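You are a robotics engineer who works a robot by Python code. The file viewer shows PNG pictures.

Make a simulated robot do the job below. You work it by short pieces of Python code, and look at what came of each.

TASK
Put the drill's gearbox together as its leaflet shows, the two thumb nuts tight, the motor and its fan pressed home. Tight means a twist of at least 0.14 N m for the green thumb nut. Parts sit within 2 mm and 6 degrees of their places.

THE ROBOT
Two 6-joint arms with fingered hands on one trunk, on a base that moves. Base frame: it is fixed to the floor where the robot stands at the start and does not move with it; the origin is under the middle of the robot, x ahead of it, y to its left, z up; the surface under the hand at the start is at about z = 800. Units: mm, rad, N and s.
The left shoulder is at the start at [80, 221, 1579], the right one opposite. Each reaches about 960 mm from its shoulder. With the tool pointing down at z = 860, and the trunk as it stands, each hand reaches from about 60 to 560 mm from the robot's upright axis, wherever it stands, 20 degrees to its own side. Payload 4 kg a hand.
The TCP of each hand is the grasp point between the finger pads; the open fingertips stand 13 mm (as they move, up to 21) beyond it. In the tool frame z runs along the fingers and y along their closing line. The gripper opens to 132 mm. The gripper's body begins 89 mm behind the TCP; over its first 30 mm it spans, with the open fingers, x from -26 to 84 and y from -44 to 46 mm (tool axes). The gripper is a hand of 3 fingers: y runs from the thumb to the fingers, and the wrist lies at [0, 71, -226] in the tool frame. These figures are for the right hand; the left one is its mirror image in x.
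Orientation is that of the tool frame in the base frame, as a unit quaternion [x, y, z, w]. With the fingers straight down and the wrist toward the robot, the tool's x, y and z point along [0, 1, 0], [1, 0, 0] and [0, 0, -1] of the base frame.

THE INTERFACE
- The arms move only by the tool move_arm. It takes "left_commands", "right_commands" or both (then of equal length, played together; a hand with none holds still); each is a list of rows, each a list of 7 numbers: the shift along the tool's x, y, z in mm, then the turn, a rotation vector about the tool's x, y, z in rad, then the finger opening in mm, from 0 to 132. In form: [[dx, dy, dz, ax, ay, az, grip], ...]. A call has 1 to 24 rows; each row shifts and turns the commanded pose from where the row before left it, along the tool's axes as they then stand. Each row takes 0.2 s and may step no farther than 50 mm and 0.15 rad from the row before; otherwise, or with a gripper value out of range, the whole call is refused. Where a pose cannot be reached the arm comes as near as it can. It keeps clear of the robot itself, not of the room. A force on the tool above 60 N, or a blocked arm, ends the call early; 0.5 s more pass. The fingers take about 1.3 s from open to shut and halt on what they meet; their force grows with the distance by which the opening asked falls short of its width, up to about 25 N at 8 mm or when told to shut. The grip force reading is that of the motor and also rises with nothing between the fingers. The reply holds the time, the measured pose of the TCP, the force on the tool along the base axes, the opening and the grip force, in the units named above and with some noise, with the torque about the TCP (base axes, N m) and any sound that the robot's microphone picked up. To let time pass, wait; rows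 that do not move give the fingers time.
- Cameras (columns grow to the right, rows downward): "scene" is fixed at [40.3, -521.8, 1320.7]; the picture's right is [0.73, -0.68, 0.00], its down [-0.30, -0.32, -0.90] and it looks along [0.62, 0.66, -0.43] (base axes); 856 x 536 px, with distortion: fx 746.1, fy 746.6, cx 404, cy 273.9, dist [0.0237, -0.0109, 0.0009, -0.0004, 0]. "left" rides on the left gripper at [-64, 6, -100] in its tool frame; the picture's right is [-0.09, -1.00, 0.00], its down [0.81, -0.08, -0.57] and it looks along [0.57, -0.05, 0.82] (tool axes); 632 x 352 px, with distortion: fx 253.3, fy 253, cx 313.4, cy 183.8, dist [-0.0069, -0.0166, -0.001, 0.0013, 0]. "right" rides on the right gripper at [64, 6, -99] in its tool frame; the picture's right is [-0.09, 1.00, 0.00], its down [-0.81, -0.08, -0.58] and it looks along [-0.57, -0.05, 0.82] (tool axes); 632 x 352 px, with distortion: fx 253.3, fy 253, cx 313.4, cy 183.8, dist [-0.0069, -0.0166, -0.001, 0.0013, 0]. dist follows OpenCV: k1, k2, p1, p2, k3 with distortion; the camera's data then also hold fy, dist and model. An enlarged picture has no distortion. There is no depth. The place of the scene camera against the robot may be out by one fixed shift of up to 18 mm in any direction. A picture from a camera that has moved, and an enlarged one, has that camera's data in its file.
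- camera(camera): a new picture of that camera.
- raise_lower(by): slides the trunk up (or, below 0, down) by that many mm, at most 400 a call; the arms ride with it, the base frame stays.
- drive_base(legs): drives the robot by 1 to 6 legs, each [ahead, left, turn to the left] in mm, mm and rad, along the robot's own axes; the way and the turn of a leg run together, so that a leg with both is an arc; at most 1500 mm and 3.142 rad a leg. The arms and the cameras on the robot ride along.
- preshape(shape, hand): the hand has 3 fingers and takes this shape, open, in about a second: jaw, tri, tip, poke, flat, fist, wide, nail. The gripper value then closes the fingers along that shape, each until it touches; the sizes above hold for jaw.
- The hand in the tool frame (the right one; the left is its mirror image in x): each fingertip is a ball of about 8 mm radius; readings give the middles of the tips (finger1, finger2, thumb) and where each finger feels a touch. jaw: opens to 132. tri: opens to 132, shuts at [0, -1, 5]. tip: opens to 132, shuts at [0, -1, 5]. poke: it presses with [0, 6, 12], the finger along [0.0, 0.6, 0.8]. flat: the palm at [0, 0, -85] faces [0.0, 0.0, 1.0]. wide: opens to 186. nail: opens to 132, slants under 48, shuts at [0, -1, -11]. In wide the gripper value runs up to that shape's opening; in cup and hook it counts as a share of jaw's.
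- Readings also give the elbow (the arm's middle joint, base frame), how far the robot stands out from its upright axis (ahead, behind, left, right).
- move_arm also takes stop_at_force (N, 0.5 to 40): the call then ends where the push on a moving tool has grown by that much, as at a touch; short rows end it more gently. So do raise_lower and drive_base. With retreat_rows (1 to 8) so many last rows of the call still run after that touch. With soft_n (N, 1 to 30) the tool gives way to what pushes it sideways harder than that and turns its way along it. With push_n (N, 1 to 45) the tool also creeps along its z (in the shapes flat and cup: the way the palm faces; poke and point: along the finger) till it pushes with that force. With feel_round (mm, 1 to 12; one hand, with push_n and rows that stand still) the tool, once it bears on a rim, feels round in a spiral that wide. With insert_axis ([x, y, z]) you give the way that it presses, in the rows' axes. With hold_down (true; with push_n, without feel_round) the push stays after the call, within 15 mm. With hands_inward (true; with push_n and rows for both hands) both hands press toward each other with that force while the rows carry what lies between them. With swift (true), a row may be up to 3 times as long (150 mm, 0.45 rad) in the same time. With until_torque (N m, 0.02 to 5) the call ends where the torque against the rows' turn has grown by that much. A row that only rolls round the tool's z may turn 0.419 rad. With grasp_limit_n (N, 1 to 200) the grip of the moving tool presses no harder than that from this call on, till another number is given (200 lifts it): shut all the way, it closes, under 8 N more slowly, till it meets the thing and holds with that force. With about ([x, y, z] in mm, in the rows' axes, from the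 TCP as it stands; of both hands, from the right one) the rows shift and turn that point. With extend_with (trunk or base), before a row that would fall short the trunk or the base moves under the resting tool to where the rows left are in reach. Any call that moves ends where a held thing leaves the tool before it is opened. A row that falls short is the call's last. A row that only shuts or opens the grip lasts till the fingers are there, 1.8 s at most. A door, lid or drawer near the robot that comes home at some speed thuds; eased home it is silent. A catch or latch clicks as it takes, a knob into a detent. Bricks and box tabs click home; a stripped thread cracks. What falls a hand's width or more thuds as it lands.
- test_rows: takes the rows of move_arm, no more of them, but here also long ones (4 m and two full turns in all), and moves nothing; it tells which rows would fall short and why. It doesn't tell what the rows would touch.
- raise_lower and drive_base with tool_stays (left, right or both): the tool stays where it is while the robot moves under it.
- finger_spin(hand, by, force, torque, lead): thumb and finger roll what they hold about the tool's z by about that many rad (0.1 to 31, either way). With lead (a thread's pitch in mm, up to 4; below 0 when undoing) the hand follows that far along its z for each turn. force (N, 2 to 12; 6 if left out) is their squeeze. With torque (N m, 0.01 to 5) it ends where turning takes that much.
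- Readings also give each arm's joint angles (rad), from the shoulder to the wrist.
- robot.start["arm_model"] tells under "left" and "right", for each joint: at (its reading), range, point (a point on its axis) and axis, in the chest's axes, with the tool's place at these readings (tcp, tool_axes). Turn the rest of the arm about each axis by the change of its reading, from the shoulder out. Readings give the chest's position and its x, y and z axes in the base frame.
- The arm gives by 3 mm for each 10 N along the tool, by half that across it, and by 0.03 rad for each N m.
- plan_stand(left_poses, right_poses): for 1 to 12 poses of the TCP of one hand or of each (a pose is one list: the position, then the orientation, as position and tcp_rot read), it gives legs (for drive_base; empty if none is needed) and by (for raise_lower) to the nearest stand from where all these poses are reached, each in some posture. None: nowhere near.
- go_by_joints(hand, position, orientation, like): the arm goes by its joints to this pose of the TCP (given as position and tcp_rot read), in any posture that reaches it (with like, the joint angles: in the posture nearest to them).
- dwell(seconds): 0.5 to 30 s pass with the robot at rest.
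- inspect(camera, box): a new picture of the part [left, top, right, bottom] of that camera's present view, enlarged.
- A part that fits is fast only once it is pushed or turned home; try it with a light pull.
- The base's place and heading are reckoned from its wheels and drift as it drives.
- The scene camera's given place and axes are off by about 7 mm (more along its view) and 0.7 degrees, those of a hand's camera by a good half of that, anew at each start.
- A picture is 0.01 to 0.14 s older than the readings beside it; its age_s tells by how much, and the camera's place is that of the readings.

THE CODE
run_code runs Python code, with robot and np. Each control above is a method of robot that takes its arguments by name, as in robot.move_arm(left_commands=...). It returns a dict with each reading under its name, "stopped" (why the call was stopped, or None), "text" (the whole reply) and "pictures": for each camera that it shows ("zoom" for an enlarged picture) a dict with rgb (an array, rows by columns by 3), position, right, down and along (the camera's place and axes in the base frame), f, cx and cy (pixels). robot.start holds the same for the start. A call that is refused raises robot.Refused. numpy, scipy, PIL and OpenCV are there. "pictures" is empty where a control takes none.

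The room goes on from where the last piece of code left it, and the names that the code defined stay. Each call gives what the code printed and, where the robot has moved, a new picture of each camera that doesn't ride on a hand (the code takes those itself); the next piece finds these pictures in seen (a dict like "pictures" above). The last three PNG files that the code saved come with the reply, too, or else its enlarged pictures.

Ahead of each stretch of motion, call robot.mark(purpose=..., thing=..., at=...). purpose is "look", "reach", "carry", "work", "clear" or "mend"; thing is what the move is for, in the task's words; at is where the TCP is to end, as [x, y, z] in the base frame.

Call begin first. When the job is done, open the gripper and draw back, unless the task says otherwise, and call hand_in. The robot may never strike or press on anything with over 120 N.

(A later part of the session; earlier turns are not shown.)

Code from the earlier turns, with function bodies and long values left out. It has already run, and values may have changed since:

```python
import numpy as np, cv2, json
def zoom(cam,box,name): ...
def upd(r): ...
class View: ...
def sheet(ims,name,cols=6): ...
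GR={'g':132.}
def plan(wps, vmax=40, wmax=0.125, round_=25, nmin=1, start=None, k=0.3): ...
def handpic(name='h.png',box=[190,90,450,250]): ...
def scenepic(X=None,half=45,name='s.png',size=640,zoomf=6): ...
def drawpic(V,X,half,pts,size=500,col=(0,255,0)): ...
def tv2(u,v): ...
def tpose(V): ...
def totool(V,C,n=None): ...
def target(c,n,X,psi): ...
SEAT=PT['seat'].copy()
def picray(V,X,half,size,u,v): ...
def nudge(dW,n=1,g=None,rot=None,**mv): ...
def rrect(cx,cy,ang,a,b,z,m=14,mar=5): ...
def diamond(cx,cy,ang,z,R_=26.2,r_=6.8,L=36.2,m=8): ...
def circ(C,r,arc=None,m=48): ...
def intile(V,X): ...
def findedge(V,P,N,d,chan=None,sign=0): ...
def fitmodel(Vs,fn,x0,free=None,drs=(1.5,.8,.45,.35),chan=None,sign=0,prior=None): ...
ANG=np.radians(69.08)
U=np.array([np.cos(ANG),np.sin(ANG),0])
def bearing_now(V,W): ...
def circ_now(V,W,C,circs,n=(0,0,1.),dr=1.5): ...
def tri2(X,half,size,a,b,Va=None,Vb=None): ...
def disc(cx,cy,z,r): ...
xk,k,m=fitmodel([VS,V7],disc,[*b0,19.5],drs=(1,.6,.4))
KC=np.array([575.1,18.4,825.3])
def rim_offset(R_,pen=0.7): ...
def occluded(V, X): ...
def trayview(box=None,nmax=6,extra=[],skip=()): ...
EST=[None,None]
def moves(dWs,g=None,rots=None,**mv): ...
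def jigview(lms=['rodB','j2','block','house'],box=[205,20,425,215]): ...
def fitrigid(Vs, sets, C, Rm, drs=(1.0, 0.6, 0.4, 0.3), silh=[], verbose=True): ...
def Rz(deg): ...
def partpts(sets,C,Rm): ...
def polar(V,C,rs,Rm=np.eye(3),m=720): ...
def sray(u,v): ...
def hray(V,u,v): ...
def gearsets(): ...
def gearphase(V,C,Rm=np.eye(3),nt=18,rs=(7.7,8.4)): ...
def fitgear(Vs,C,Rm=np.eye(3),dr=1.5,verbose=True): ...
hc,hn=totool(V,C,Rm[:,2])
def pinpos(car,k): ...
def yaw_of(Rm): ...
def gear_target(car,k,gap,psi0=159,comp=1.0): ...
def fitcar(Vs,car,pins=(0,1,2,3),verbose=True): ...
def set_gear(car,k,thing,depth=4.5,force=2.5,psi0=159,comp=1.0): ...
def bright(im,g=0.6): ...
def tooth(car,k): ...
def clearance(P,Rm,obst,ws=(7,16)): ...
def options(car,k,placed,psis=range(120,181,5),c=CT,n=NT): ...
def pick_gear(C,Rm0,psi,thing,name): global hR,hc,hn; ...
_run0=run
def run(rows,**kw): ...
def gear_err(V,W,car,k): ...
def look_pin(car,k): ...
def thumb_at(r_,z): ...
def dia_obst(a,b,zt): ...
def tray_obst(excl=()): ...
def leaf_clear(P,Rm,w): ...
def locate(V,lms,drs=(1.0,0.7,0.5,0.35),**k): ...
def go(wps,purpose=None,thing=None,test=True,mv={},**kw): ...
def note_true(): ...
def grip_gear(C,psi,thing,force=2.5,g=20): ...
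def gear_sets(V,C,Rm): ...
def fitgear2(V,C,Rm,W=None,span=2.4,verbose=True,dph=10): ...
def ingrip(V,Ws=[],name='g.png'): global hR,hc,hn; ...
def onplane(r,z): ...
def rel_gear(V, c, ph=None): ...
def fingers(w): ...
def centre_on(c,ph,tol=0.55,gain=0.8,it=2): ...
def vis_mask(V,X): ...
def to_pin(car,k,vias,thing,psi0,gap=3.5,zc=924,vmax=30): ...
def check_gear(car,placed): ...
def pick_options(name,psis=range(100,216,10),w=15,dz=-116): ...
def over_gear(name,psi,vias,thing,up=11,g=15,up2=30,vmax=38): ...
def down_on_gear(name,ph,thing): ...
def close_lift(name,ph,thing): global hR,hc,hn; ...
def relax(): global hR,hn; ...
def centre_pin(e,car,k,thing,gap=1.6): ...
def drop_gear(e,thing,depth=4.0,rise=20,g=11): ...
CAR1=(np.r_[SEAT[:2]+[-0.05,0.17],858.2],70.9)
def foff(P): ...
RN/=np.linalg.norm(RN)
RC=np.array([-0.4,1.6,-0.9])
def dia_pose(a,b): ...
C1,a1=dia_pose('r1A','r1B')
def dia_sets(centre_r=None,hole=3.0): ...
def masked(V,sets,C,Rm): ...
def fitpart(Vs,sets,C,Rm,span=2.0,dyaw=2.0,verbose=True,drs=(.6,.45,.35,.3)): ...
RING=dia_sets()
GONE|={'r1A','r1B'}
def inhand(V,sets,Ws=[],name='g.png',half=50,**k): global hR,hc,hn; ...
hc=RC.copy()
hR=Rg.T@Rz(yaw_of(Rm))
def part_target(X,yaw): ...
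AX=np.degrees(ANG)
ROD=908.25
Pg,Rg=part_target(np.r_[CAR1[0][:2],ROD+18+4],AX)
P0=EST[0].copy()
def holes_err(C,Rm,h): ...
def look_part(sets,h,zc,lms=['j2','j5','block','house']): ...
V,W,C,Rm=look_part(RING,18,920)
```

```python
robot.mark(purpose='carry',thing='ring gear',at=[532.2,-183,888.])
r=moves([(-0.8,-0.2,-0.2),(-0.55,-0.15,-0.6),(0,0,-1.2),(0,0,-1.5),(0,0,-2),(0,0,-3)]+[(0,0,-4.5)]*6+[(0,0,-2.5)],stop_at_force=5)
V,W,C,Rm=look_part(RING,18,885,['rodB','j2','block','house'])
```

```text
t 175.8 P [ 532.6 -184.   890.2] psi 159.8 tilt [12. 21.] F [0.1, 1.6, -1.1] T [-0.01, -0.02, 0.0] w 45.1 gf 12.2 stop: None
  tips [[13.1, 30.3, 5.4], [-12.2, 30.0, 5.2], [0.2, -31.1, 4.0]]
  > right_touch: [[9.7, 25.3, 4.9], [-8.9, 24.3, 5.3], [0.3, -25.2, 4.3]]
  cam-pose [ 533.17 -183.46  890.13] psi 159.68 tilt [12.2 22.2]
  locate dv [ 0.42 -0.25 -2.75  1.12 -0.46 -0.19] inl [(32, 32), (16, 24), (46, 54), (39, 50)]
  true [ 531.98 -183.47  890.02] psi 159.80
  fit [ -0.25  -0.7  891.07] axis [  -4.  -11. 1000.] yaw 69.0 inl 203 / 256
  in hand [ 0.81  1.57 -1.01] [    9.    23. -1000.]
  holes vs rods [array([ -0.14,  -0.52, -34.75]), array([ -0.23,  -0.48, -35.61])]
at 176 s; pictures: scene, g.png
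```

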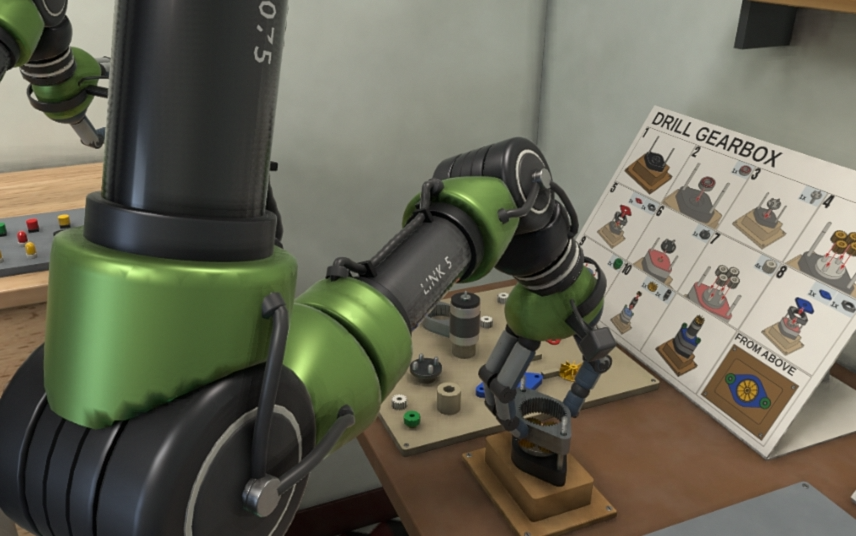

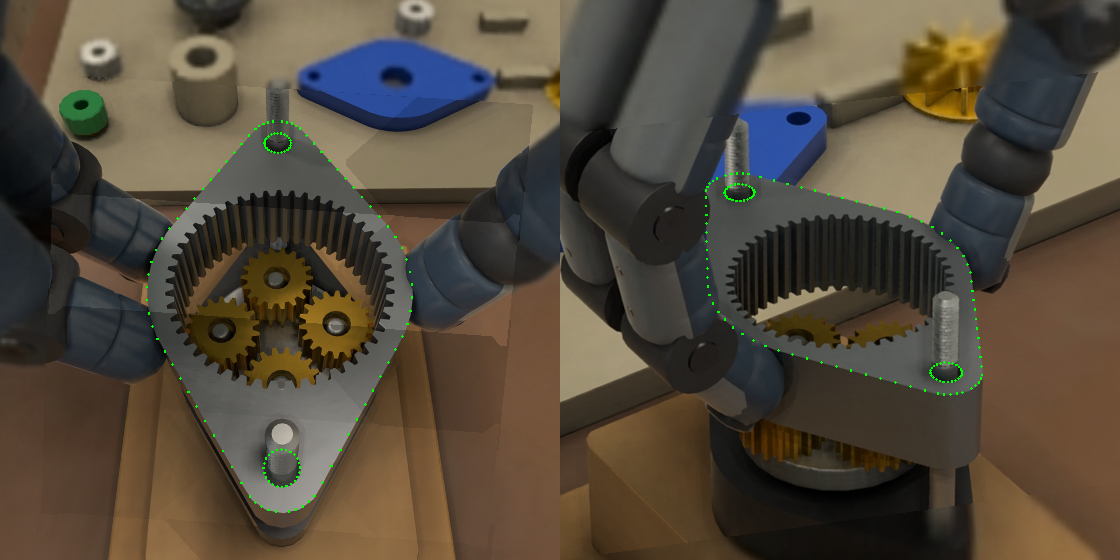

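```python
robot.mark(purpose='carry',thing='ring gear',at=[532.2,-182.7,868.])
r=moves([(0.05,0.5,-1),(0.05,0.3,-1.5)]+[(0,0,-1.2)]*4+[(0,0,-2.5)]*5+[(0,0,-1.3)]*4,stop_at_force=5)
V,W,C,Rm=look_part(RING,18,870,['rodB','j2','block'])
```

```text
t 179.5 P [ 533.6 -182.6  868.2] psi 159.8 tilt [15. 20.] F [1.4, 3.0, -0.3] T [0.05, 0.01, -0.03] w 39.4 gf 12.1 stop: stopped in row 15 (right hand): the force on the tool changed by as much as was asked; the commanded pose now lies on the row's line, as far along as the tool got
  tips [[11.7, 28.4, 4.6], [-12.4, 26.0, 5.0], [0.1, -26.9, 2.7]]
  > right_touch: [[10.2, 25.4, 4.9], [-7.5, 23.7, 9.1], [0.8, -23.1, 2.6]]
  > stopped in row 15 (right hand): the force on the tool changed by as much as was asked; the commanded pose now lies on the row's line, as far along as the tool got
  cam-pose [ 531.69 -181.4   868.27] psi 159.75 tilt [12.4 21.3]
  locate dv [-1.47 -0.83 -1.29 -1.    0.03  0.02] inl [(32, 32), (15, 16), (45, 52)]
  true [ 532.77 -181.71  868.33] psi 159.79
  fit [ -0.53  -0.55 869.32] axis [  -2.   -3. 1000.] yaw 69.1 inl 175 / 252
  in hand [ 2.69  2.01 -0.96] [   -2.    24. -1000.]
  holes vs rods [array([ -0.51,  -0.49, -56.81]), array([ -0.46,  -0.51, -57.05])]
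at 180 s; pictures: scene, g.png
```

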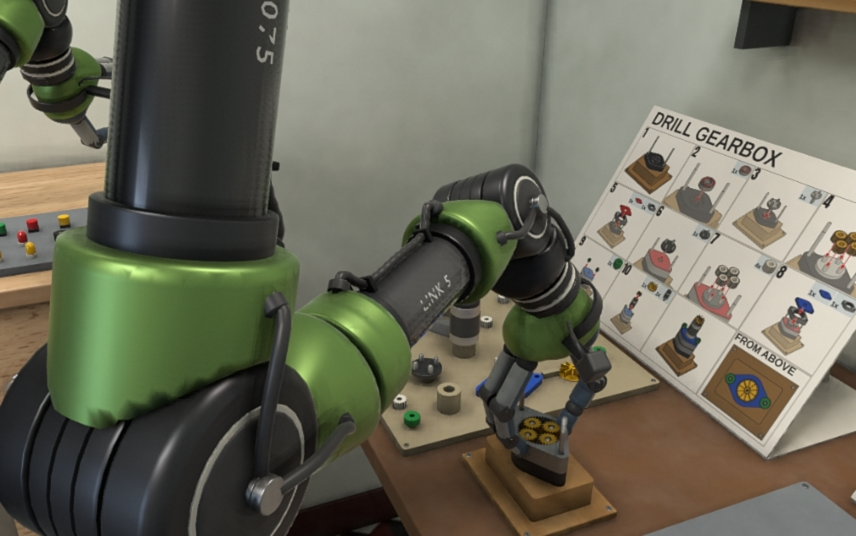

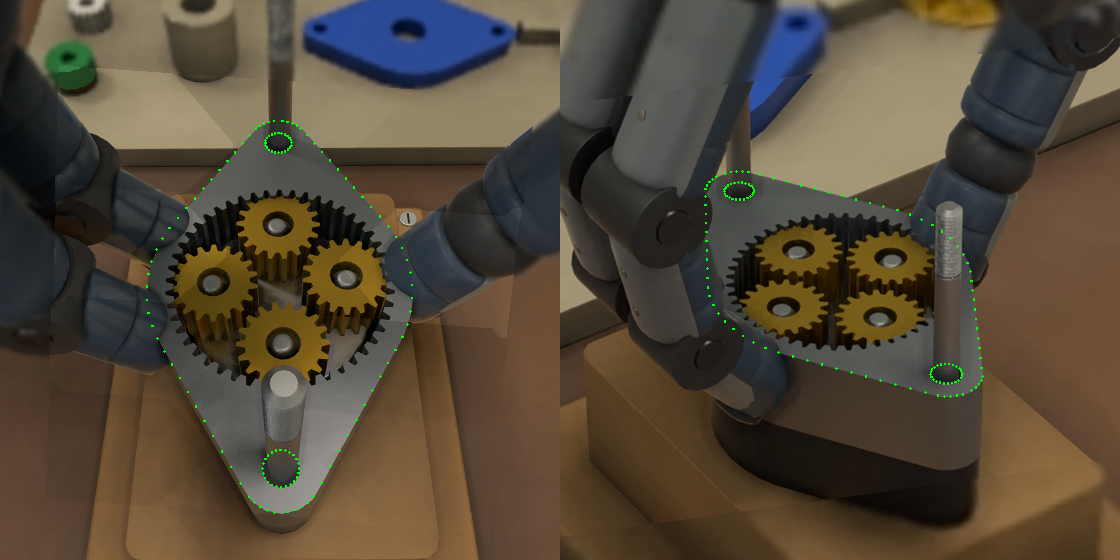

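```python
robot.mark(purpose='clear',thing='ring gear',at=[533,-182,890])
r=moves([(0,0,0),(0,0,2),(0,0,8),(0,0,12)],g=58)
V=jigview(['rodB','j2','block']); W=scenepic(np.r_[SEAT[:2],868],50)
C,Rm=fitpart([V,W],RING,np.r_[SEAT[:2],869.2],Rz(AX),span=0.9); RING1=(C.copy(),yaw_of(Rm))
CR,aR=dia_pose('redA','redB'); PN=np.array([0,-0.01,-1.]); PN/=np.linalg.norm(PN); PC=np.array([-0.4,-1.0,-3.3])
Pg,Rg=target(PC,PN,CR,aR+90); print(CR,aR,Pg)
r=go([((533,-182,932),158,58),((700,-90,915),148,50),(Pg+[-4,2,62],Rg,50)],'reach','red plate',vmax=38,round_=24)
r=upd(robot.preshape(shape='nail',hand='right')); GR['g']=132
r=go([(Pg+[0,0,40],Rg,55),(Pg+[0,0,14],Rg,46)],'reach','red plate',vmax=9,nmin=7,round_=5)
V=trayview([255,70,385,245],skip=['redA','redB','redC']); handpic(box=[190,70,450,250])
PLATE=dia_sets(7.25); C,Rm=fitpart([V],PLATE,CR,Rz(aR)); print(C-CR,totool(V,C))
```

```text
t 181.7 P [ 531.1 -183.4  889.9] psi 159.8 tilt [12. 21.] F [-0.5, -0.5, -0.7] T [-0.02, 0.0, -0.01] w 58.5 gf 0.1 stop: None
  tips [[12.1, 37.1, 4.6], [-12.4, 37.7, 5.5], [-0.9, -38.8, 4.0]]
  cam-pose [ 532.01 -184.38  890.01] psi 159.58 tilt [11.4 20.8]
  locate dv [-0.88  0.93 -2.86  0.78  0.74  0.59] inl [(32, 32), (0, 0), (55, 61)]
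  true [ 531.68 -183.08  890.03] psi 159.74
  fit [ -0.3   -0.59 869.33] axis [  -2.   -1. 1000.] yaw 68.8 inl 202 / 256
[777.29  -8.09 810.93] 51.62751765499307 [776.28  -7.81 807.62]
t 184.7 P [767.7  -6.4 869.6] psi 141.6 tilt [-7.  1.] F [0.1, 0.0, -0.8] T [0.05, 0.02, -0.05] w 50.3 gf 0.1 stop: None
  tips [[12.9, 33.4, 4.8], [-11.7, 33.2, 4.6], [0.0, -34.1, 4.7]]
  cam-pose [768.47  -7.44 869.33] psi 141.63 tilt [-7.8  0.3]
t 187.7 P [776.1  -6.1 821.8] psi 141.8 tilt [ -6. -10.] F [-0.3, 0.0, 0.0] T [0.02, -0.04, -0.01] w 50.0 gf 0.0 stop: None
  tips [[11.5, 30.9, -9.9], [-12.5, 30.9, -9.2], [0.1, -31.9, -10.7]]
  cam-pose [777.89  -7.05 821.67] psi 141.59 tilt [ -4.6 -10.8]
  lm ['w1', 's1']
  locate dv [ 0. -0. -0. -0. -0.  0.] inl [(17, 32), (24, 29)]
  true [777.89  -7.05 821.67] psi 141.59
  fit [246.4  174.84 811.23] axis [   2.   -1. 1000.] yaw 51.5 inl 101 / 160
[-0.39 -0.07  0.3 ] [ 1.52  0.21 10.43]
at 188 s; pictures: scene, s.png, h.png
```

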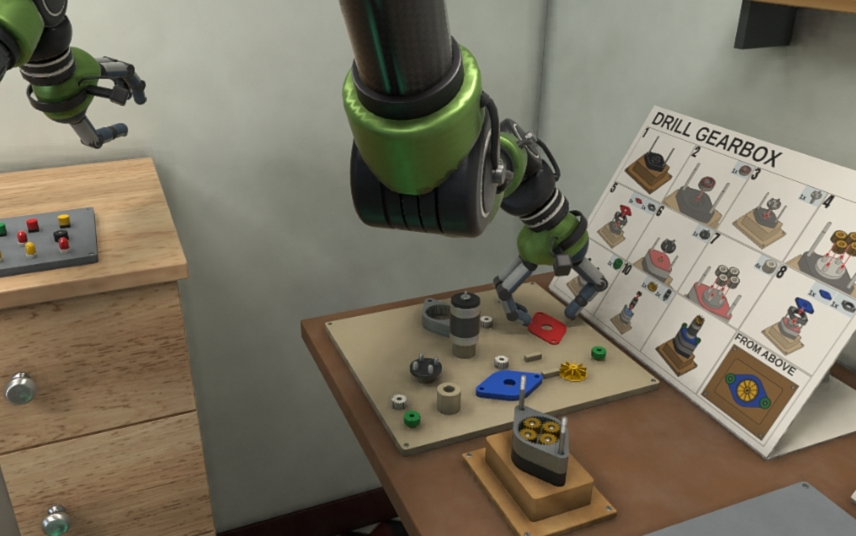

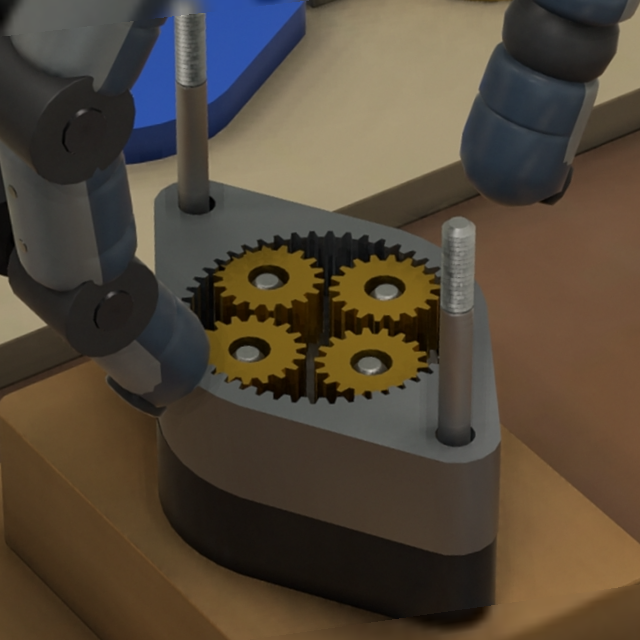

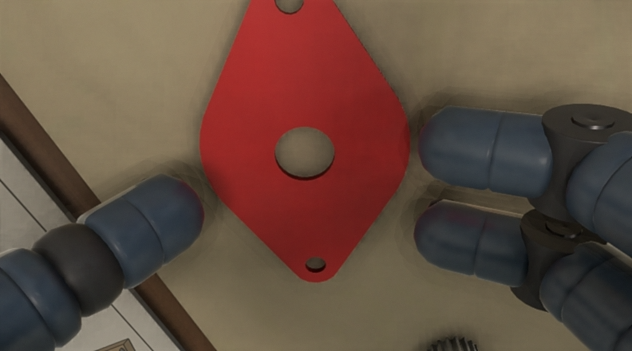

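```python
ct=totool(V,C); Rt=EST[1]; d=Rt@(ct-np.array([-0.4,-1.3,0.5])); d[:2]*=0.85
robot.mark(purpose='reach',thing='red plate',at=[float(x) for x in EST[0]+d-[0,0,3.5]])
r=moves([d*[.45,.45,.25],d*[.45,.45,.33],d*[.1,.1,.27],d*[0,0,.15]])
V=View('right').grab([240,85,390,250]); Pt,Rt=tpose(V); C,Rm=fitpart([V],PLATE,Pt+Rt@np.array([-0.4,-1.3,0.5]),Rz(aR)); print(totool(V,C))
W=scenepic(CR+[0,0,5],45); handpic(box=[210,110,430,230])
```

```text
t 188.9 P [776.   -7.8 810.7] psi 141.8 tilt [ -6. -10.] F [0.0, 0.4, 0.6] T [-0.02, 0.01, -0.01] w 45.3 gf 0.0 stop: None
  tips [[12.5, 30.0, -11.4], [-11.6, 30.7, -11.4], [0.2, -32.5, -11.9]]
  cam-pose [775.92  -6.91 810.95] psi 141.57 tilt [ -6.1 -11.9]
  fit [245.52 175.38 811.5 ] axis [  -2.   -1. 1000.] yaw 51.4 inl 88 / 160
[ 0.5  -0.53 -0.54]
at 189 s; pictures: scene, s.png, h.png
```

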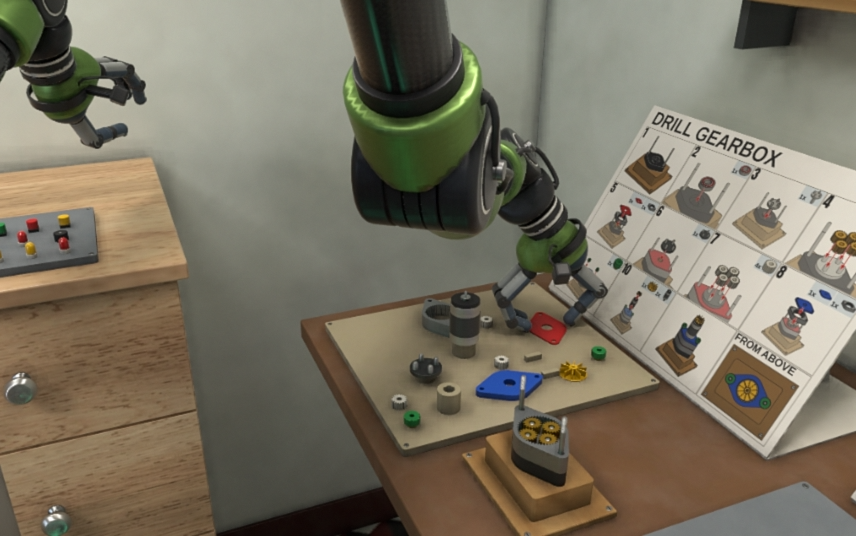

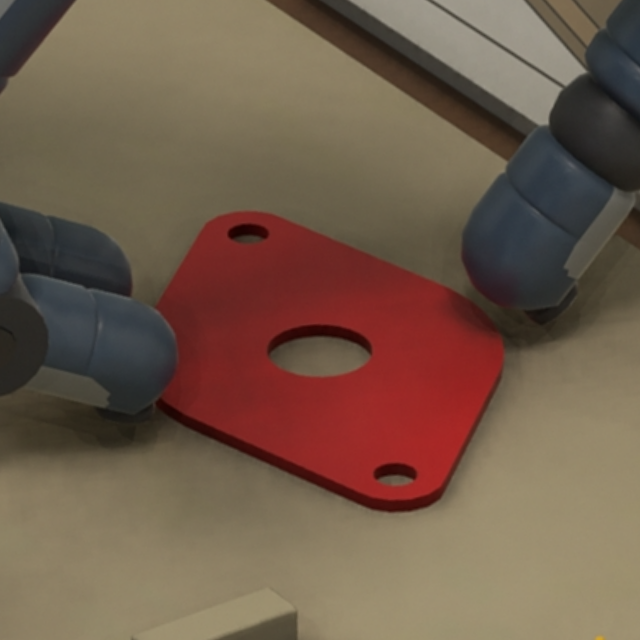

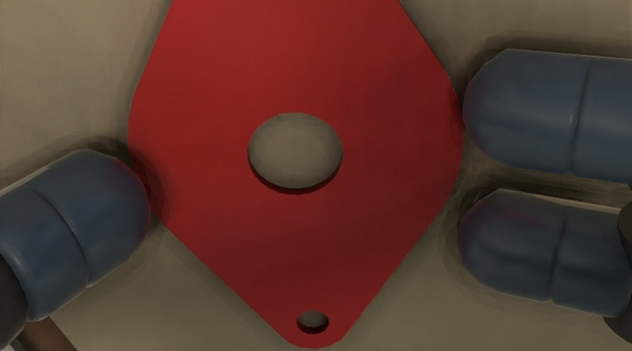

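```python
robot.mark(purpose='reach',thing='red plate',at=[776.,-7.5,807.5])
r=run([[0.4,0.8,0.5,0,0,0,46],[0,0,0,0,0,0,46],[0,0,0,0,0,0,46],[0,0,0,0,0,0,46],[0,0,0,0,0,0,46]],push_n=3.5)
W=scenepic(CR+[0,0,5],45)
```

```text
t 190.0 P [775.2  -7.  807.6] psi 141.7 tilt [ -8. -15.] F [-0.8, -0.1, 3.4] T [0.02, -0.04, -0.02] w 45.4 gf 0.1 stop: None
  tips [[12.5, 30.0, -11.4], [-11.6, 30.7, -11.4], [0.2, -32.5, -11.9]]
  > right_mean force: [-0.28, 0.01, 2.12]
  > right_touch: [-, [-11.2, 27.0, -2.4], [0.9, -31.8, -1.8]]
  cam-pose [775.37  -7.63 808.72] psi 141.61 tilt [ -7.6 -12.7]
at 190 s; pictures: scene, s.png
```

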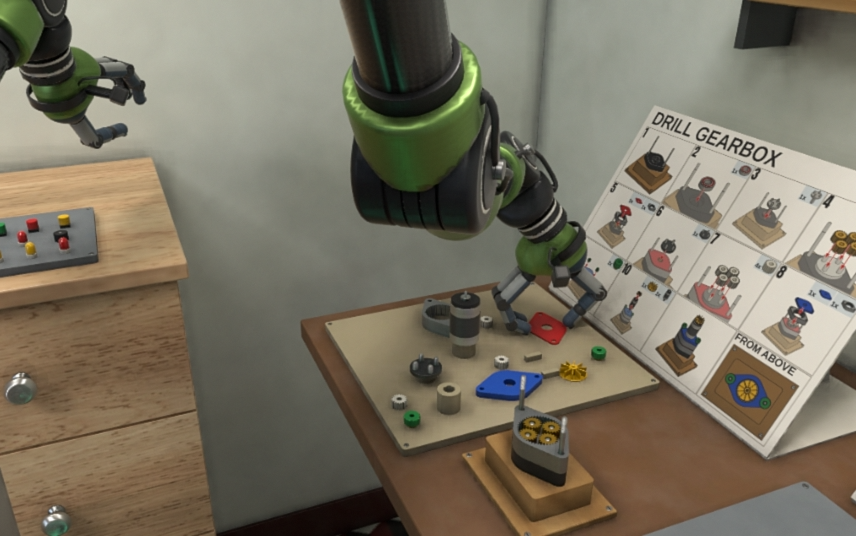

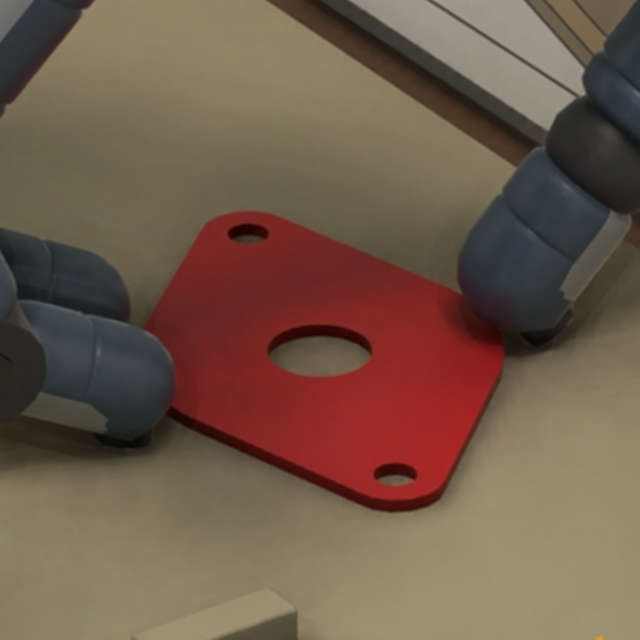

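```python
r=run([[0,0,0,0,0,0,0]],push_n=3,grasp_limit_n=6)
W=scenepic(CR+[0,0,5],45,name='s0.png')
robot.mark(purpose='carry',thing='red plate',at=[775.5,-7.5,824.])
r=moves([(0,0,2),(0,0,4),(0,0,5),(0,0,5)])
W=scenepic(CR+[0,0,12],45); handpic(box=[210,110,430,230])
```

```text
t 190.8 P [775.7  -7.2 807.9] psi 141.7 tilt [ -8. -15.] F [0.0, -0.6, 3.3] T [-0.07, -0.07, 0.02] w 35.7 gf 6.2 stop: None
  tips [[11.5, 27.0, -10.0], [-11.7, 25.6, -10.3], [0.8, -27.2, -11.6]]
  > right_touch: [[9.2, 22.6, -3.0], [-7.9, 22.0, -3.6], [1.5, -25.8, -3.6]]
  cam-pose [775.85  -7.75 809.04] psi 141.64 tilt [ -8.1 -13.7]
t 192.2 P [774.9  -7.8 823.1] psi 141.7 tilt [ -4. -11.] F [0.2, -0.2, -0.3] T [-0.01, -0.03, 0.01] w 37.0 gf 6.1 stop: None
  tips [[12.2, 25.5, -11.6], [-11.6, 24.8, -10.6], [0.0, -27.2, -11.9]]
  > right_touch: [[7.8, 21.5, -4.9], [-8.4, 22.5, -4.8], [1.2, -26.9, -2.2]]
  cam-pose [775.9   -7.33 822.42] psi 141.60 tilt [ -5.6 -13. ]
at 192 s; pictures: scene, s0.png, s.png, h.png
```

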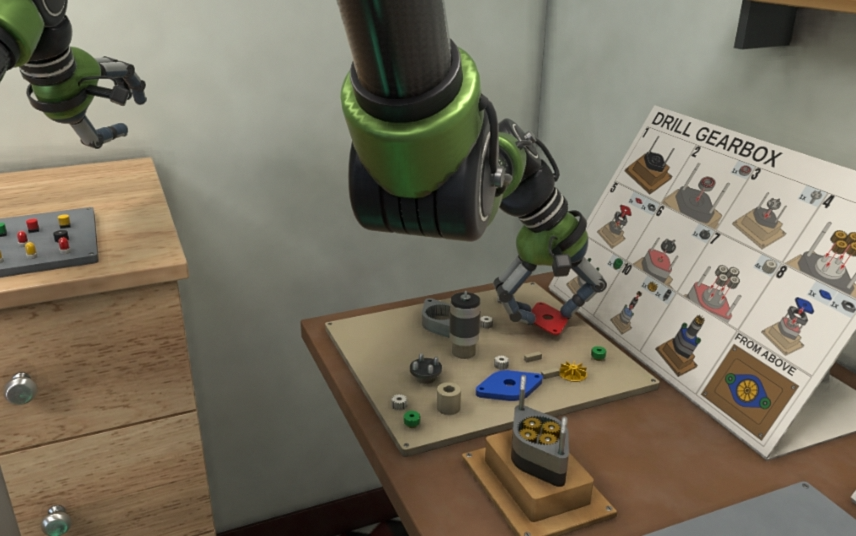

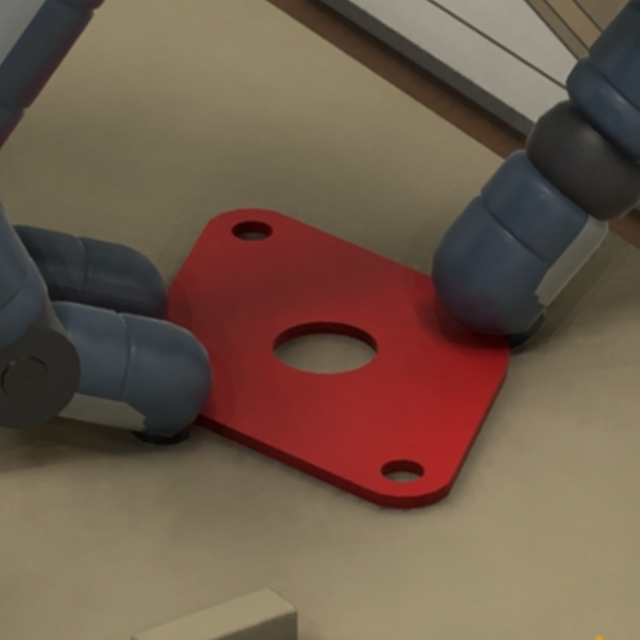

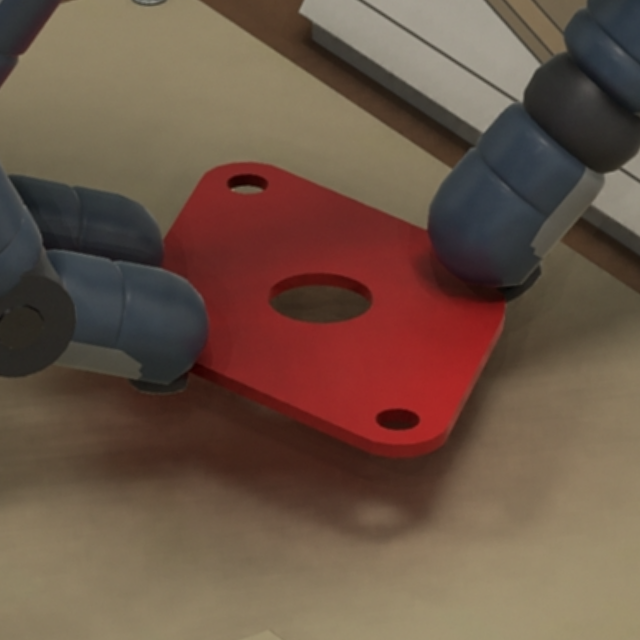

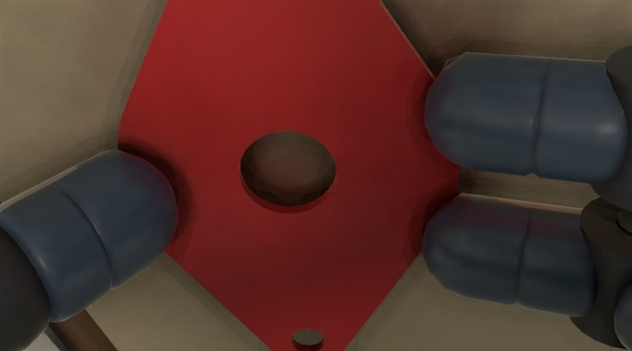

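```python
GONE|={'redA','redB','redC'}
V=trayview([240,85,390,250]); hc=np.array([-0.4,-1.5,-4.0]); hR=EST[1].T@Rz(51.3)
W.grab3(EST[0]+[0,0,3],45); C,Rm=inhand(V,PLATE,[W],drs=(1,.7,.45,.3))
Pg,Rg=part_target(np.r_[SEAT[:2],ROD+2+7],AX); P0=EST[0].copy(); print(Pg)
r=go([(P0+[-5,-5,55],EST[1],0),((620,-125,935),Rg,0),(Pg+[0,0,18],Rg,0),(Pg,Rg,0)],'carry','red plate',vmax=26,round_=18)
V,W,C,Rm=look_part(PLATE,2,915)
```

```text
lm ['w1', 's1']
  locate dv [ 0.87 -0.12 -0.45  0.23 -0.16  0.37] inl [(32, 32), (23, 29)]
  true [775.74  -7.19 821.97] psi 141.62
  fit [246.75 174.88 826.43] axis [  16.  -15. 1000.] yaw 51.9 inl 192 / 292
  in hand [-0.21 -1.83 -4.43] [  -1.  -36. -999.]
[ 528.87 -182.6   912.75]
t 196.5 P [ 529.9 -182.2  912.9] psi 158.6 tilt [ -7. -32.] F [-0.5, 0.2, 0.4] T [0.01, -0.02, 0.02] w 36.4 gf 5.8 stop: None
  tips [[12.2, 25.5, -11.6], [-11.6, 24.8, -10.6], [0.5, -26.9, -13.7]]
  > right_touch: [[8.6, 21.1, -5.2], [-7.8, 21.9, -4.2], [0.7, -27.1, -2.5]]
  cam-pose [ 530.72 -184.09  911.84] psi 158.57 tilt [ -9.  -34.7]
  locate dv [-1.38  2.15  0.01  0.59  1.23 -0.31] inl [(18, 24), (0, 0), (45, 47), (1, 6)]
  true [ 530.37 -182.85  912.86] psi 158.65
  fit [  1.43  -0.1  917.48] axis [  -2.   -1. 1000.] yaw 68.8 inl 191 / 292
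  in hand [-0.35 -1.71 -4.56] [  -4.  -32. -999.]
  holes vs rods [array([ 1.61, -0.17,  7.28]), array([ 1.26, -0.03,  7.18])]
at 196 s; pictures: scene, g.png
```

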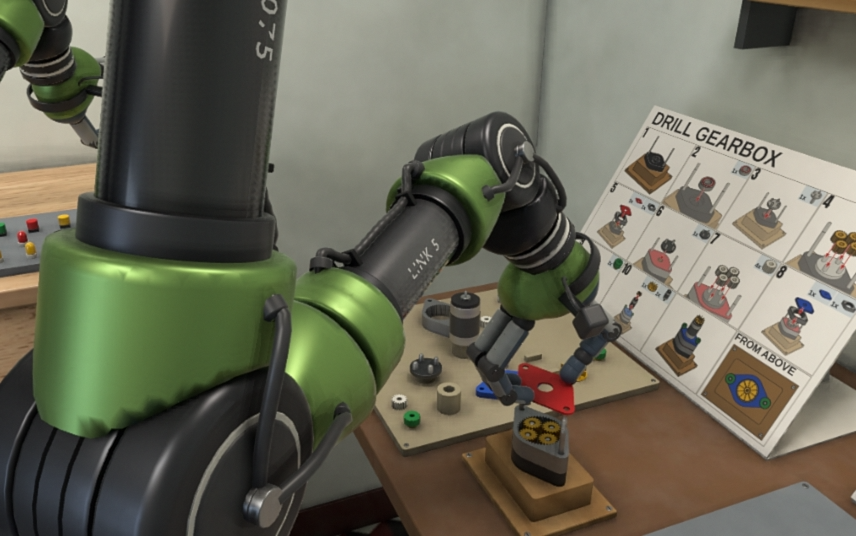

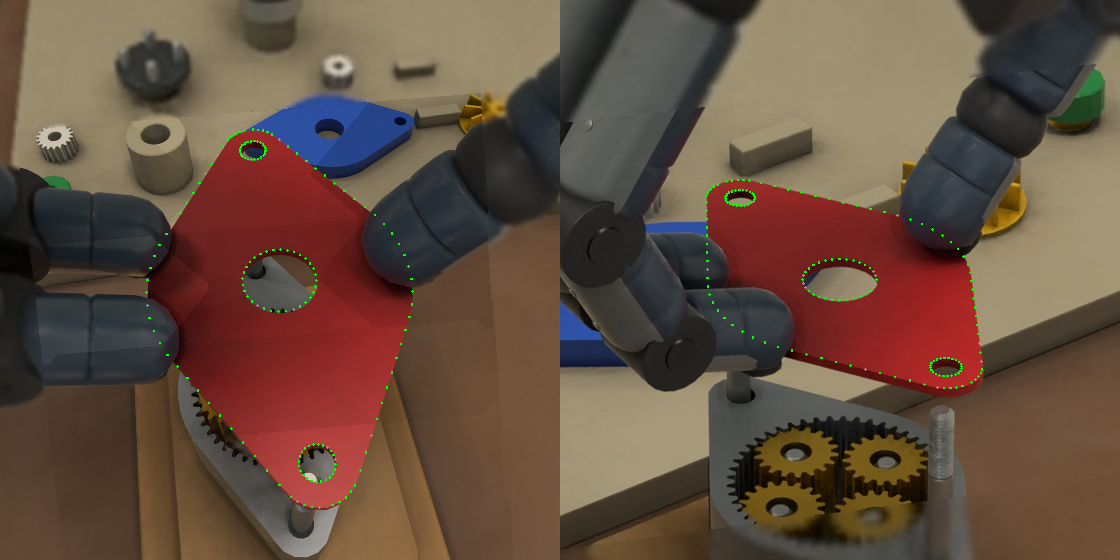

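```python
robot.mark(purpose='carry',thing='red plate',at=[529,-182.7,907.5])
r=moves([(-0.6,0.05,-2),(-0.6,0.05,-2),(-0.1,0,-1.3)],rots=[(0,0,0.002),(0,0,0.002),(0,0,0)])
V,W,C,Rm=look_part(PLATE,2,910,['j2','j5','block'])
```

```text
t 197.3 P [ 529.6 -184.2  907. ] psi 159.1 tilt [ -9. -33.] F [-0.4, 0.4, -0.3] T [-0.02, 0.07, 0.01] w 36.4 gf 6.2 stop: None
  tips [[12.2, 25.5, -11.6], [-11.6, 24.8, -10.6], [0.5, -26.9, -13.7]]
  > right_touch: [[7.6, 21.7, -5.0], [-8.4, 22.0, -3.9], [0.3, -26.6, -2.3]]
  cam-pose [ 529.98 -184.31  907.56] psi 159.03 tilt [ -7.4 -33. ]
  locate dv [-1.44  2.54 -1.51  0.93  1.    0.21] inl [(17, 24), (2, 2), (45, 45)]
  true [ 529.36 -182.8   908.02] psi 159.19
  fit [  0.49   0.17 912.05] axis [  -3.   -3. 1000.] yaw 69.4 inl 177 / 292
  in hand [-0.57 -1.67 -3.98] [   -3.   -31. -1000.]
  holes vs rods [array([0.32, 0.24, 1.93]), array([0.67, 0.11, 1.67])]
at 197 s; pictures: scene, g.png
```

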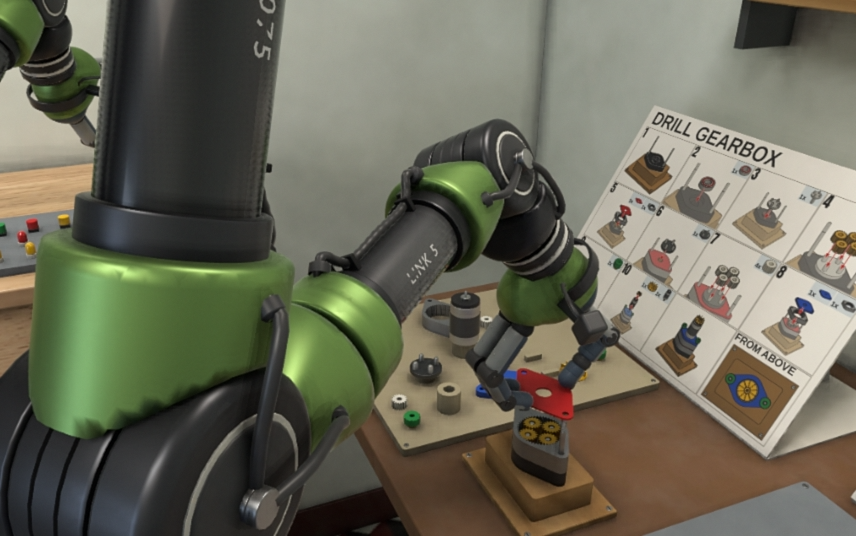

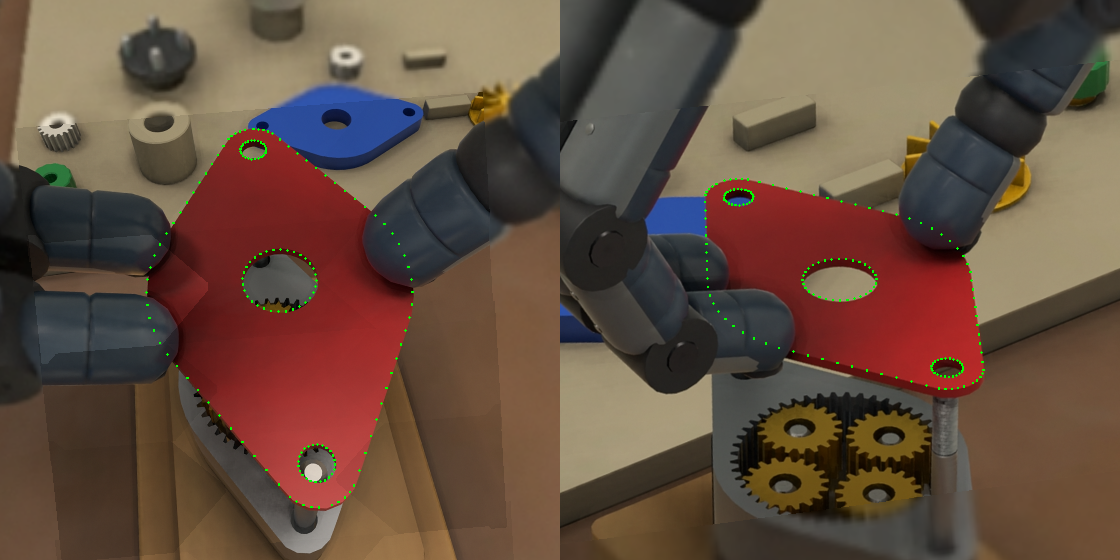

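```python
import inspect as _i
ds=[(-0.25,-0.08,-0.4),(-0.25,-0.07,-0.5),(0,0,-1),(0,0,-1.2),(0,0,-1.5),(0,0,-2.4)]+[(0,0,-4.5)]*6+[(0,0,-2.5)]
robot.mark(purpose='carry',thing='red plate',at=[float(x) for x in EST[0]+np.sum(ds,0)])
r=moves(ds,stop_at_force=3)
V=View('right').grab([215,20,420,245]); handpic(); W=scenepic(np.r_[SEAT[:2],880],55)
```

```text
t 200.4 P [ 531.1 -183.   871.7] psi 159.1 tilt [ -6. -33.] F [-0.4, 0.4, 0.1] T [-0.01, -0.02, 0.0] w 36.4 gf 5.9 stop: None
  tips [[12.2, 25.5, -11.6], [-11.6, 24.8, -10.6], [0.5, -26.9, -13.7]]
  > right_touch: [[8.2, 22.4, -5.0], [-7.9, 22.5, -4.3], [-0.7, -26.9, -2.8]]
  cam-pose [ 529.13 -185.27  871.32] psi 159.07 tilt [ -9.2 -31.8]
at 200 s; pictures: scene, h.png, s.png
```

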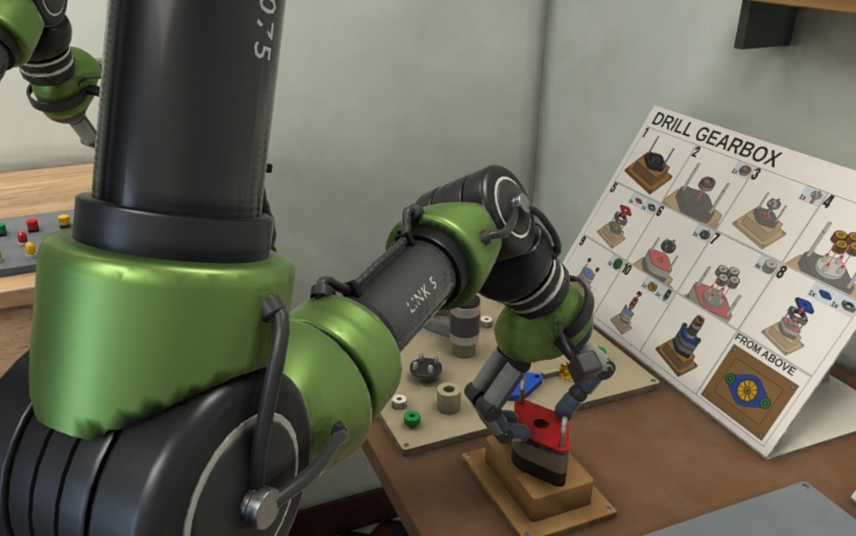

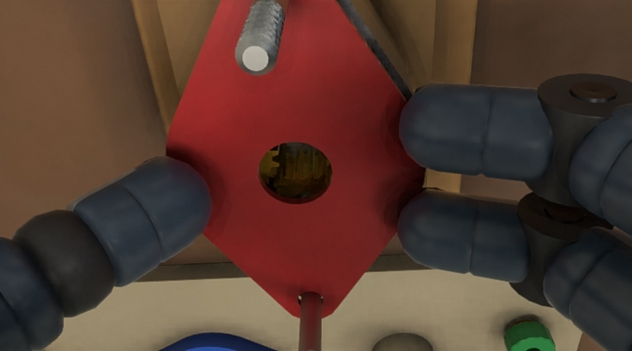

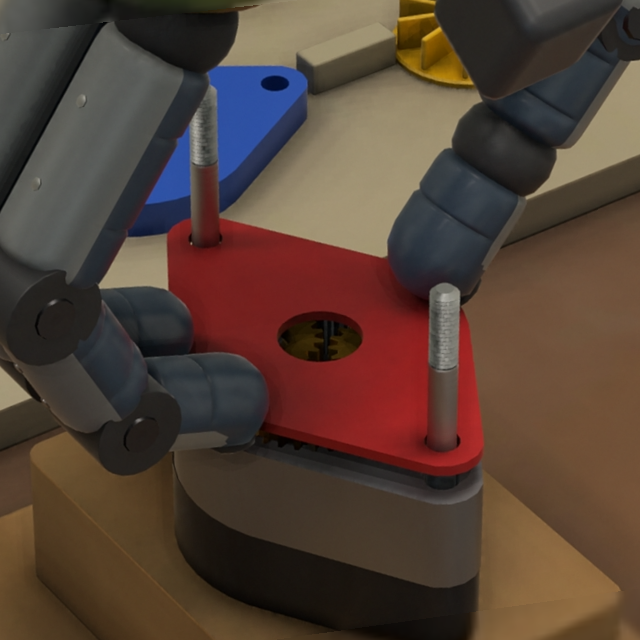

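```python
ds=[(0,0,-1.0)]*4+[(0,0,-0.6)]
robot.mark(purpose='carry',thing='red plate',at=[float(x) for x in EST[0]+np.sum(ds,0)])
r=moves(ds,stop_at_force=2.5)
robot.mark(purpose='clear',thing='red plate',at=[float(x) for x in EST[0]+[0,0,14]])
r=moves([(0,0,0),(0,0,0),(0,0,1)],g=47)
V=View('right').grab([215,20,420,245]); handpic(); W=scenepic(np.r_[SEAT[:2],880],55)
```

```text
t 201.9 P [ 529.6 -182.6  867.1] psi 159.1 tilt [ -6. -33.] F [0.8, -0.9, -0.2] T [-0.03, -0.02, -0.07] w 37.0 gf 6.5 stop: stopped in row 5 (right hand): the force on the tool changed by as much as was asked; the commanded pose now lies on the row's line, as far along as the tool got
  tips [[12.2, 25.5, -11.6], [-11.6, 24.8, -10.6], [0.5, -26.9, -13.7]]
  > right_touch: [[8.1, 20.9, -5.0], [-7.8, 22.0, -4.0], [-0.2, -26.3, -2.2]]
  > stopped in row 5 (right hand): the force on the tool changed by as much as was asked; the commanded pose now lies on the row's line, as far along as the tool got
  cam-pose [ 530.01 -183.73  867.89] psi 159.08 tilt [ -7.8 -31.8]
t 203.4 P [ 529.  -181.5  868.5] psi 159.1 tilt [ -9. -33.] F [-0.3, 0.7, -0.3] T [0.01, 0.01, 0.0] w 47.8 gf 0.1 stop: None
  tips [[12.1, 30.7, -11.1], [-12.0, 31.5, -11.1], [-1.0, -32.9, -12.3]]
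  cam-pose [ 529.35 -182.32  869.25] psi 159.07 tilt [ -8.8 -32.1]
at 203 s; pictures: scene, h.png, s.png
```

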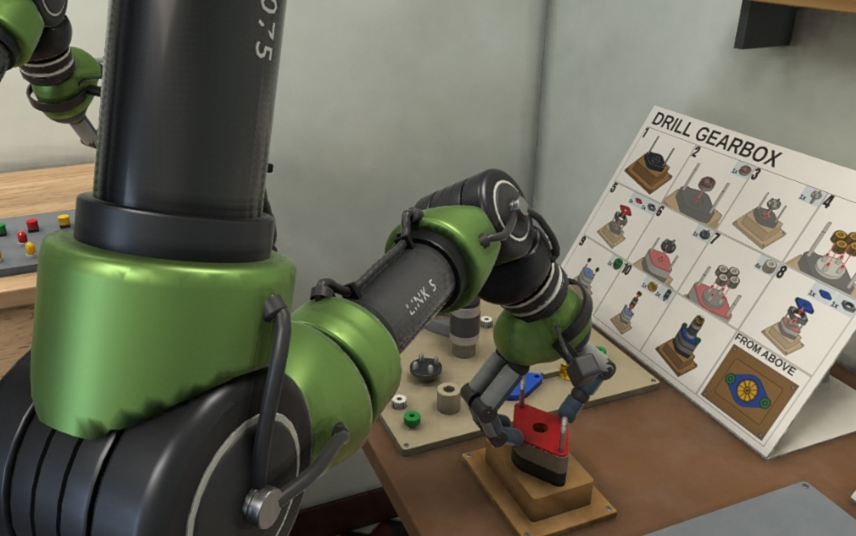

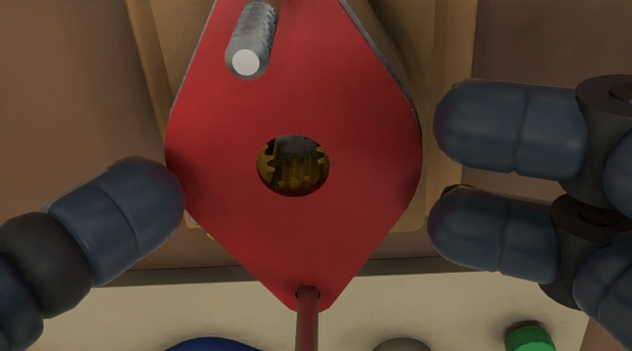

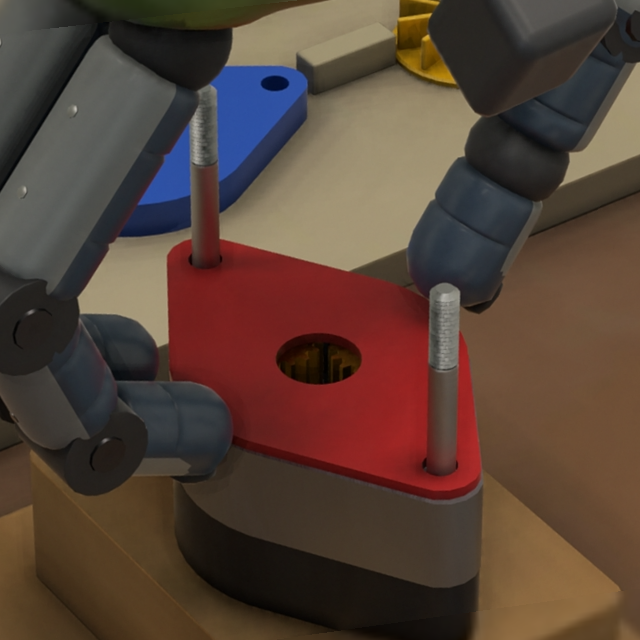

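```python
locate(V,['j2','j5','block']); EST[:]=tpose(V); print(EST[0])
C,Rm=fitpart([V,W],PLATE,np.r_[SEAT[:2],871.3],Rz(AX))
print(CAR1,AX,KC,xk)
L=View('scene'); 
zoom('scene',[600,190,780,340],'l.png')
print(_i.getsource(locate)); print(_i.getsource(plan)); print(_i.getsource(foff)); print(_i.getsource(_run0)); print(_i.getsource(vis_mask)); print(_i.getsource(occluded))
```

```text
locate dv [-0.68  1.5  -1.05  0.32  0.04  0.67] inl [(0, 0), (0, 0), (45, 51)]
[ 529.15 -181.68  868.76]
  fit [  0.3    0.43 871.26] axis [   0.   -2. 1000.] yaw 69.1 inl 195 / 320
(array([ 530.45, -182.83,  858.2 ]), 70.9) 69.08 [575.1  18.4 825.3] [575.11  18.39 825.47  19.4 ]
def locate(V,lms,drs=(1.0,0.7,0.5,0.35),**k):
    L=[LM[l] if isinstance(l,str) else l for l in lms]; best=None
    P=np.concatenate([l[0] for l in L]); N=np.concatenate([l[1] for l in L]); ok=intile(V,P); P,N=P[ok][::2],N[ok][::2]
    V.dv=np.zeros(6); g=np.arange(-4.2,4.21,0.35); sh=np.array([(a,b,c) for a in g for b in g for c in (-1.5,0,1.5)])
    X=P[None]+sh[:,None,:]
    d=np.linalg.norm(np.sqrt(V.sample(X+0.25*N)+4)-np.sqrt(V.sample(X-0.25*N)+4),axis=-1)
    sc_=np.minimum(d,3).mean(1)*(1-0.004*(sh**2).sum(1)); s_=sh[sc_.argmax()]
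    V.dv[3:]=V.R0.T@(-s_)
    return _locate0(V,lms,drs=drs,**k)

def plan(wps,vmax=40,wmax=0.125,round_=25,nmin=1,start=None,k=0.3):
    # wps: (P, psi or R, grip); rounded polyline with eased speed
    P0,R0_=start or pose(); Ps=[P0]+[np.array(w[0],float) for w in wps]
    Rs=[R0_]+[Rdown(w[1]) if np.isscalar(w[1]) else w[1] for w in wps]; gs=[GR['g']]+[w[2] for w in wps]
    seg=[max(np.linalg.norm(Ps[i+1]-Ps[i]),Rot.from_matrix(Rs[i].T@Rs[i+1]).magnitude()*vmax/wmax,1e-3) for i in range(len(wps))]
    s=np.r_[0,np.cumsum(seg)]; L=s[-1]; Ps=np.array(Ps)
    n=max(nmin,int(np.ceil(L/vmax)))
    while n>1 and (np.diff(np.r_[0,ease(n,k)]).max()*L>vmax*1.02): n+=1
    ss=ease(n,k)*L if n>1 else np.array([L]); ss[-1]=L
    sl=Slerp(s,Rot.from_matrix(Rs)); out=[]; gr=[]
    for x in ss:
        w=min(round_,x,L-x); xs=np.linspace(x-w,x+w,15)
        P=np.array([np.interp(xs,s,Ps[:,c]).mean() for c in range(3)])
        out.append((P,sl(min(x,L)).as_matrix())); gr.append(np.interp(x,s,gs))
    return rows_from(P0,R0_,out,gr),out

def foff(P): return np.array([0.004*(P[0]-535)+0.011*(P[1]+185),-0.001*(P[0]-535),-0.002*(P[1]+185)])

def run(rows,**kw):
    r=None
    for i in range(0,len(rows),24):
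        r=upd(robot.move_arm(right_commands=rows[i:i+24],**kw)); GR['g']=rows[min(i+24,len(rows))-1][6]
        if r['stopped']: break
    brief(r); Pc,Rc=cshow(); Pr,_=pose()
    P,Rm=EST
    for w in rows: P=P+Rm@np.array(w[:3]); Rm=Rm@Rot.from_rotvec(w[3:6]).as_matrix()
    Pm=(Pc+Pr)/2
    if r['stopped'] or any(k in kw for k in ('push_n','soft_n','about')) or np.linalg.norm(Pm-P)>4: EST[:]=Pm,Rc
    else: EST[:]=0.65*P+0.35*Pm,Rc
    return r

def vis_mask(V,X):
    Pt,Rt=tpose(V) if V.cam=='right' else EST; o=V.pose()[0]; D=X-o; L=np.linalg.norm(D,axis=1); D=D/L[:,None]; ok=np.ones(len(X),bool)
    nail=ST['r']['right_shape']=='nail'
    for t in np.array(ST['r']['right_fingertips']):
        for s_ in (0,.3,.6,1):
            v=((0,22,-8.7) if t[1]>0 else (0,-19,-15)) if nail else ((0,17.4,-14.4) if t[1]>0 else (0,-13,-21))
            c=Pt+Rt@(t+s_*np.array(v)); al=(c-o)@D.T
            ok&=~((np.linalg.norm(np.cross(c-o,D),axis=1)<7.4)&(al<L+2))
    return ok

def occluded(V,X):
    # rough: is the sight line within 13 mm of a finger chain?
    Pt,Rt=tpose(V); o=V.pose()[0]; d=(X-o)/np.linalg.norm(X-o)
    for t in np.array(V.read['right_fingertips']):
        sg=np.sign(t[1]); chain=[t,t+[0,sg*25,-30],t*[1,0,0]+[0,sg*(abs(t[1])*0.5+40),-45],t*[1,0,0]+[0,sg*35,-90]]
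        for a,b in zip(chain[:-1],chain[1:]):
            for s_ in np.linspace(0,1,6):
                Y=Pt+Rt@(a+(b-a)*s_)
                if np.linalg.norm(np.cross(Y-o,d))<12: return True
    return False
at 203 s; pictures: l.png
```

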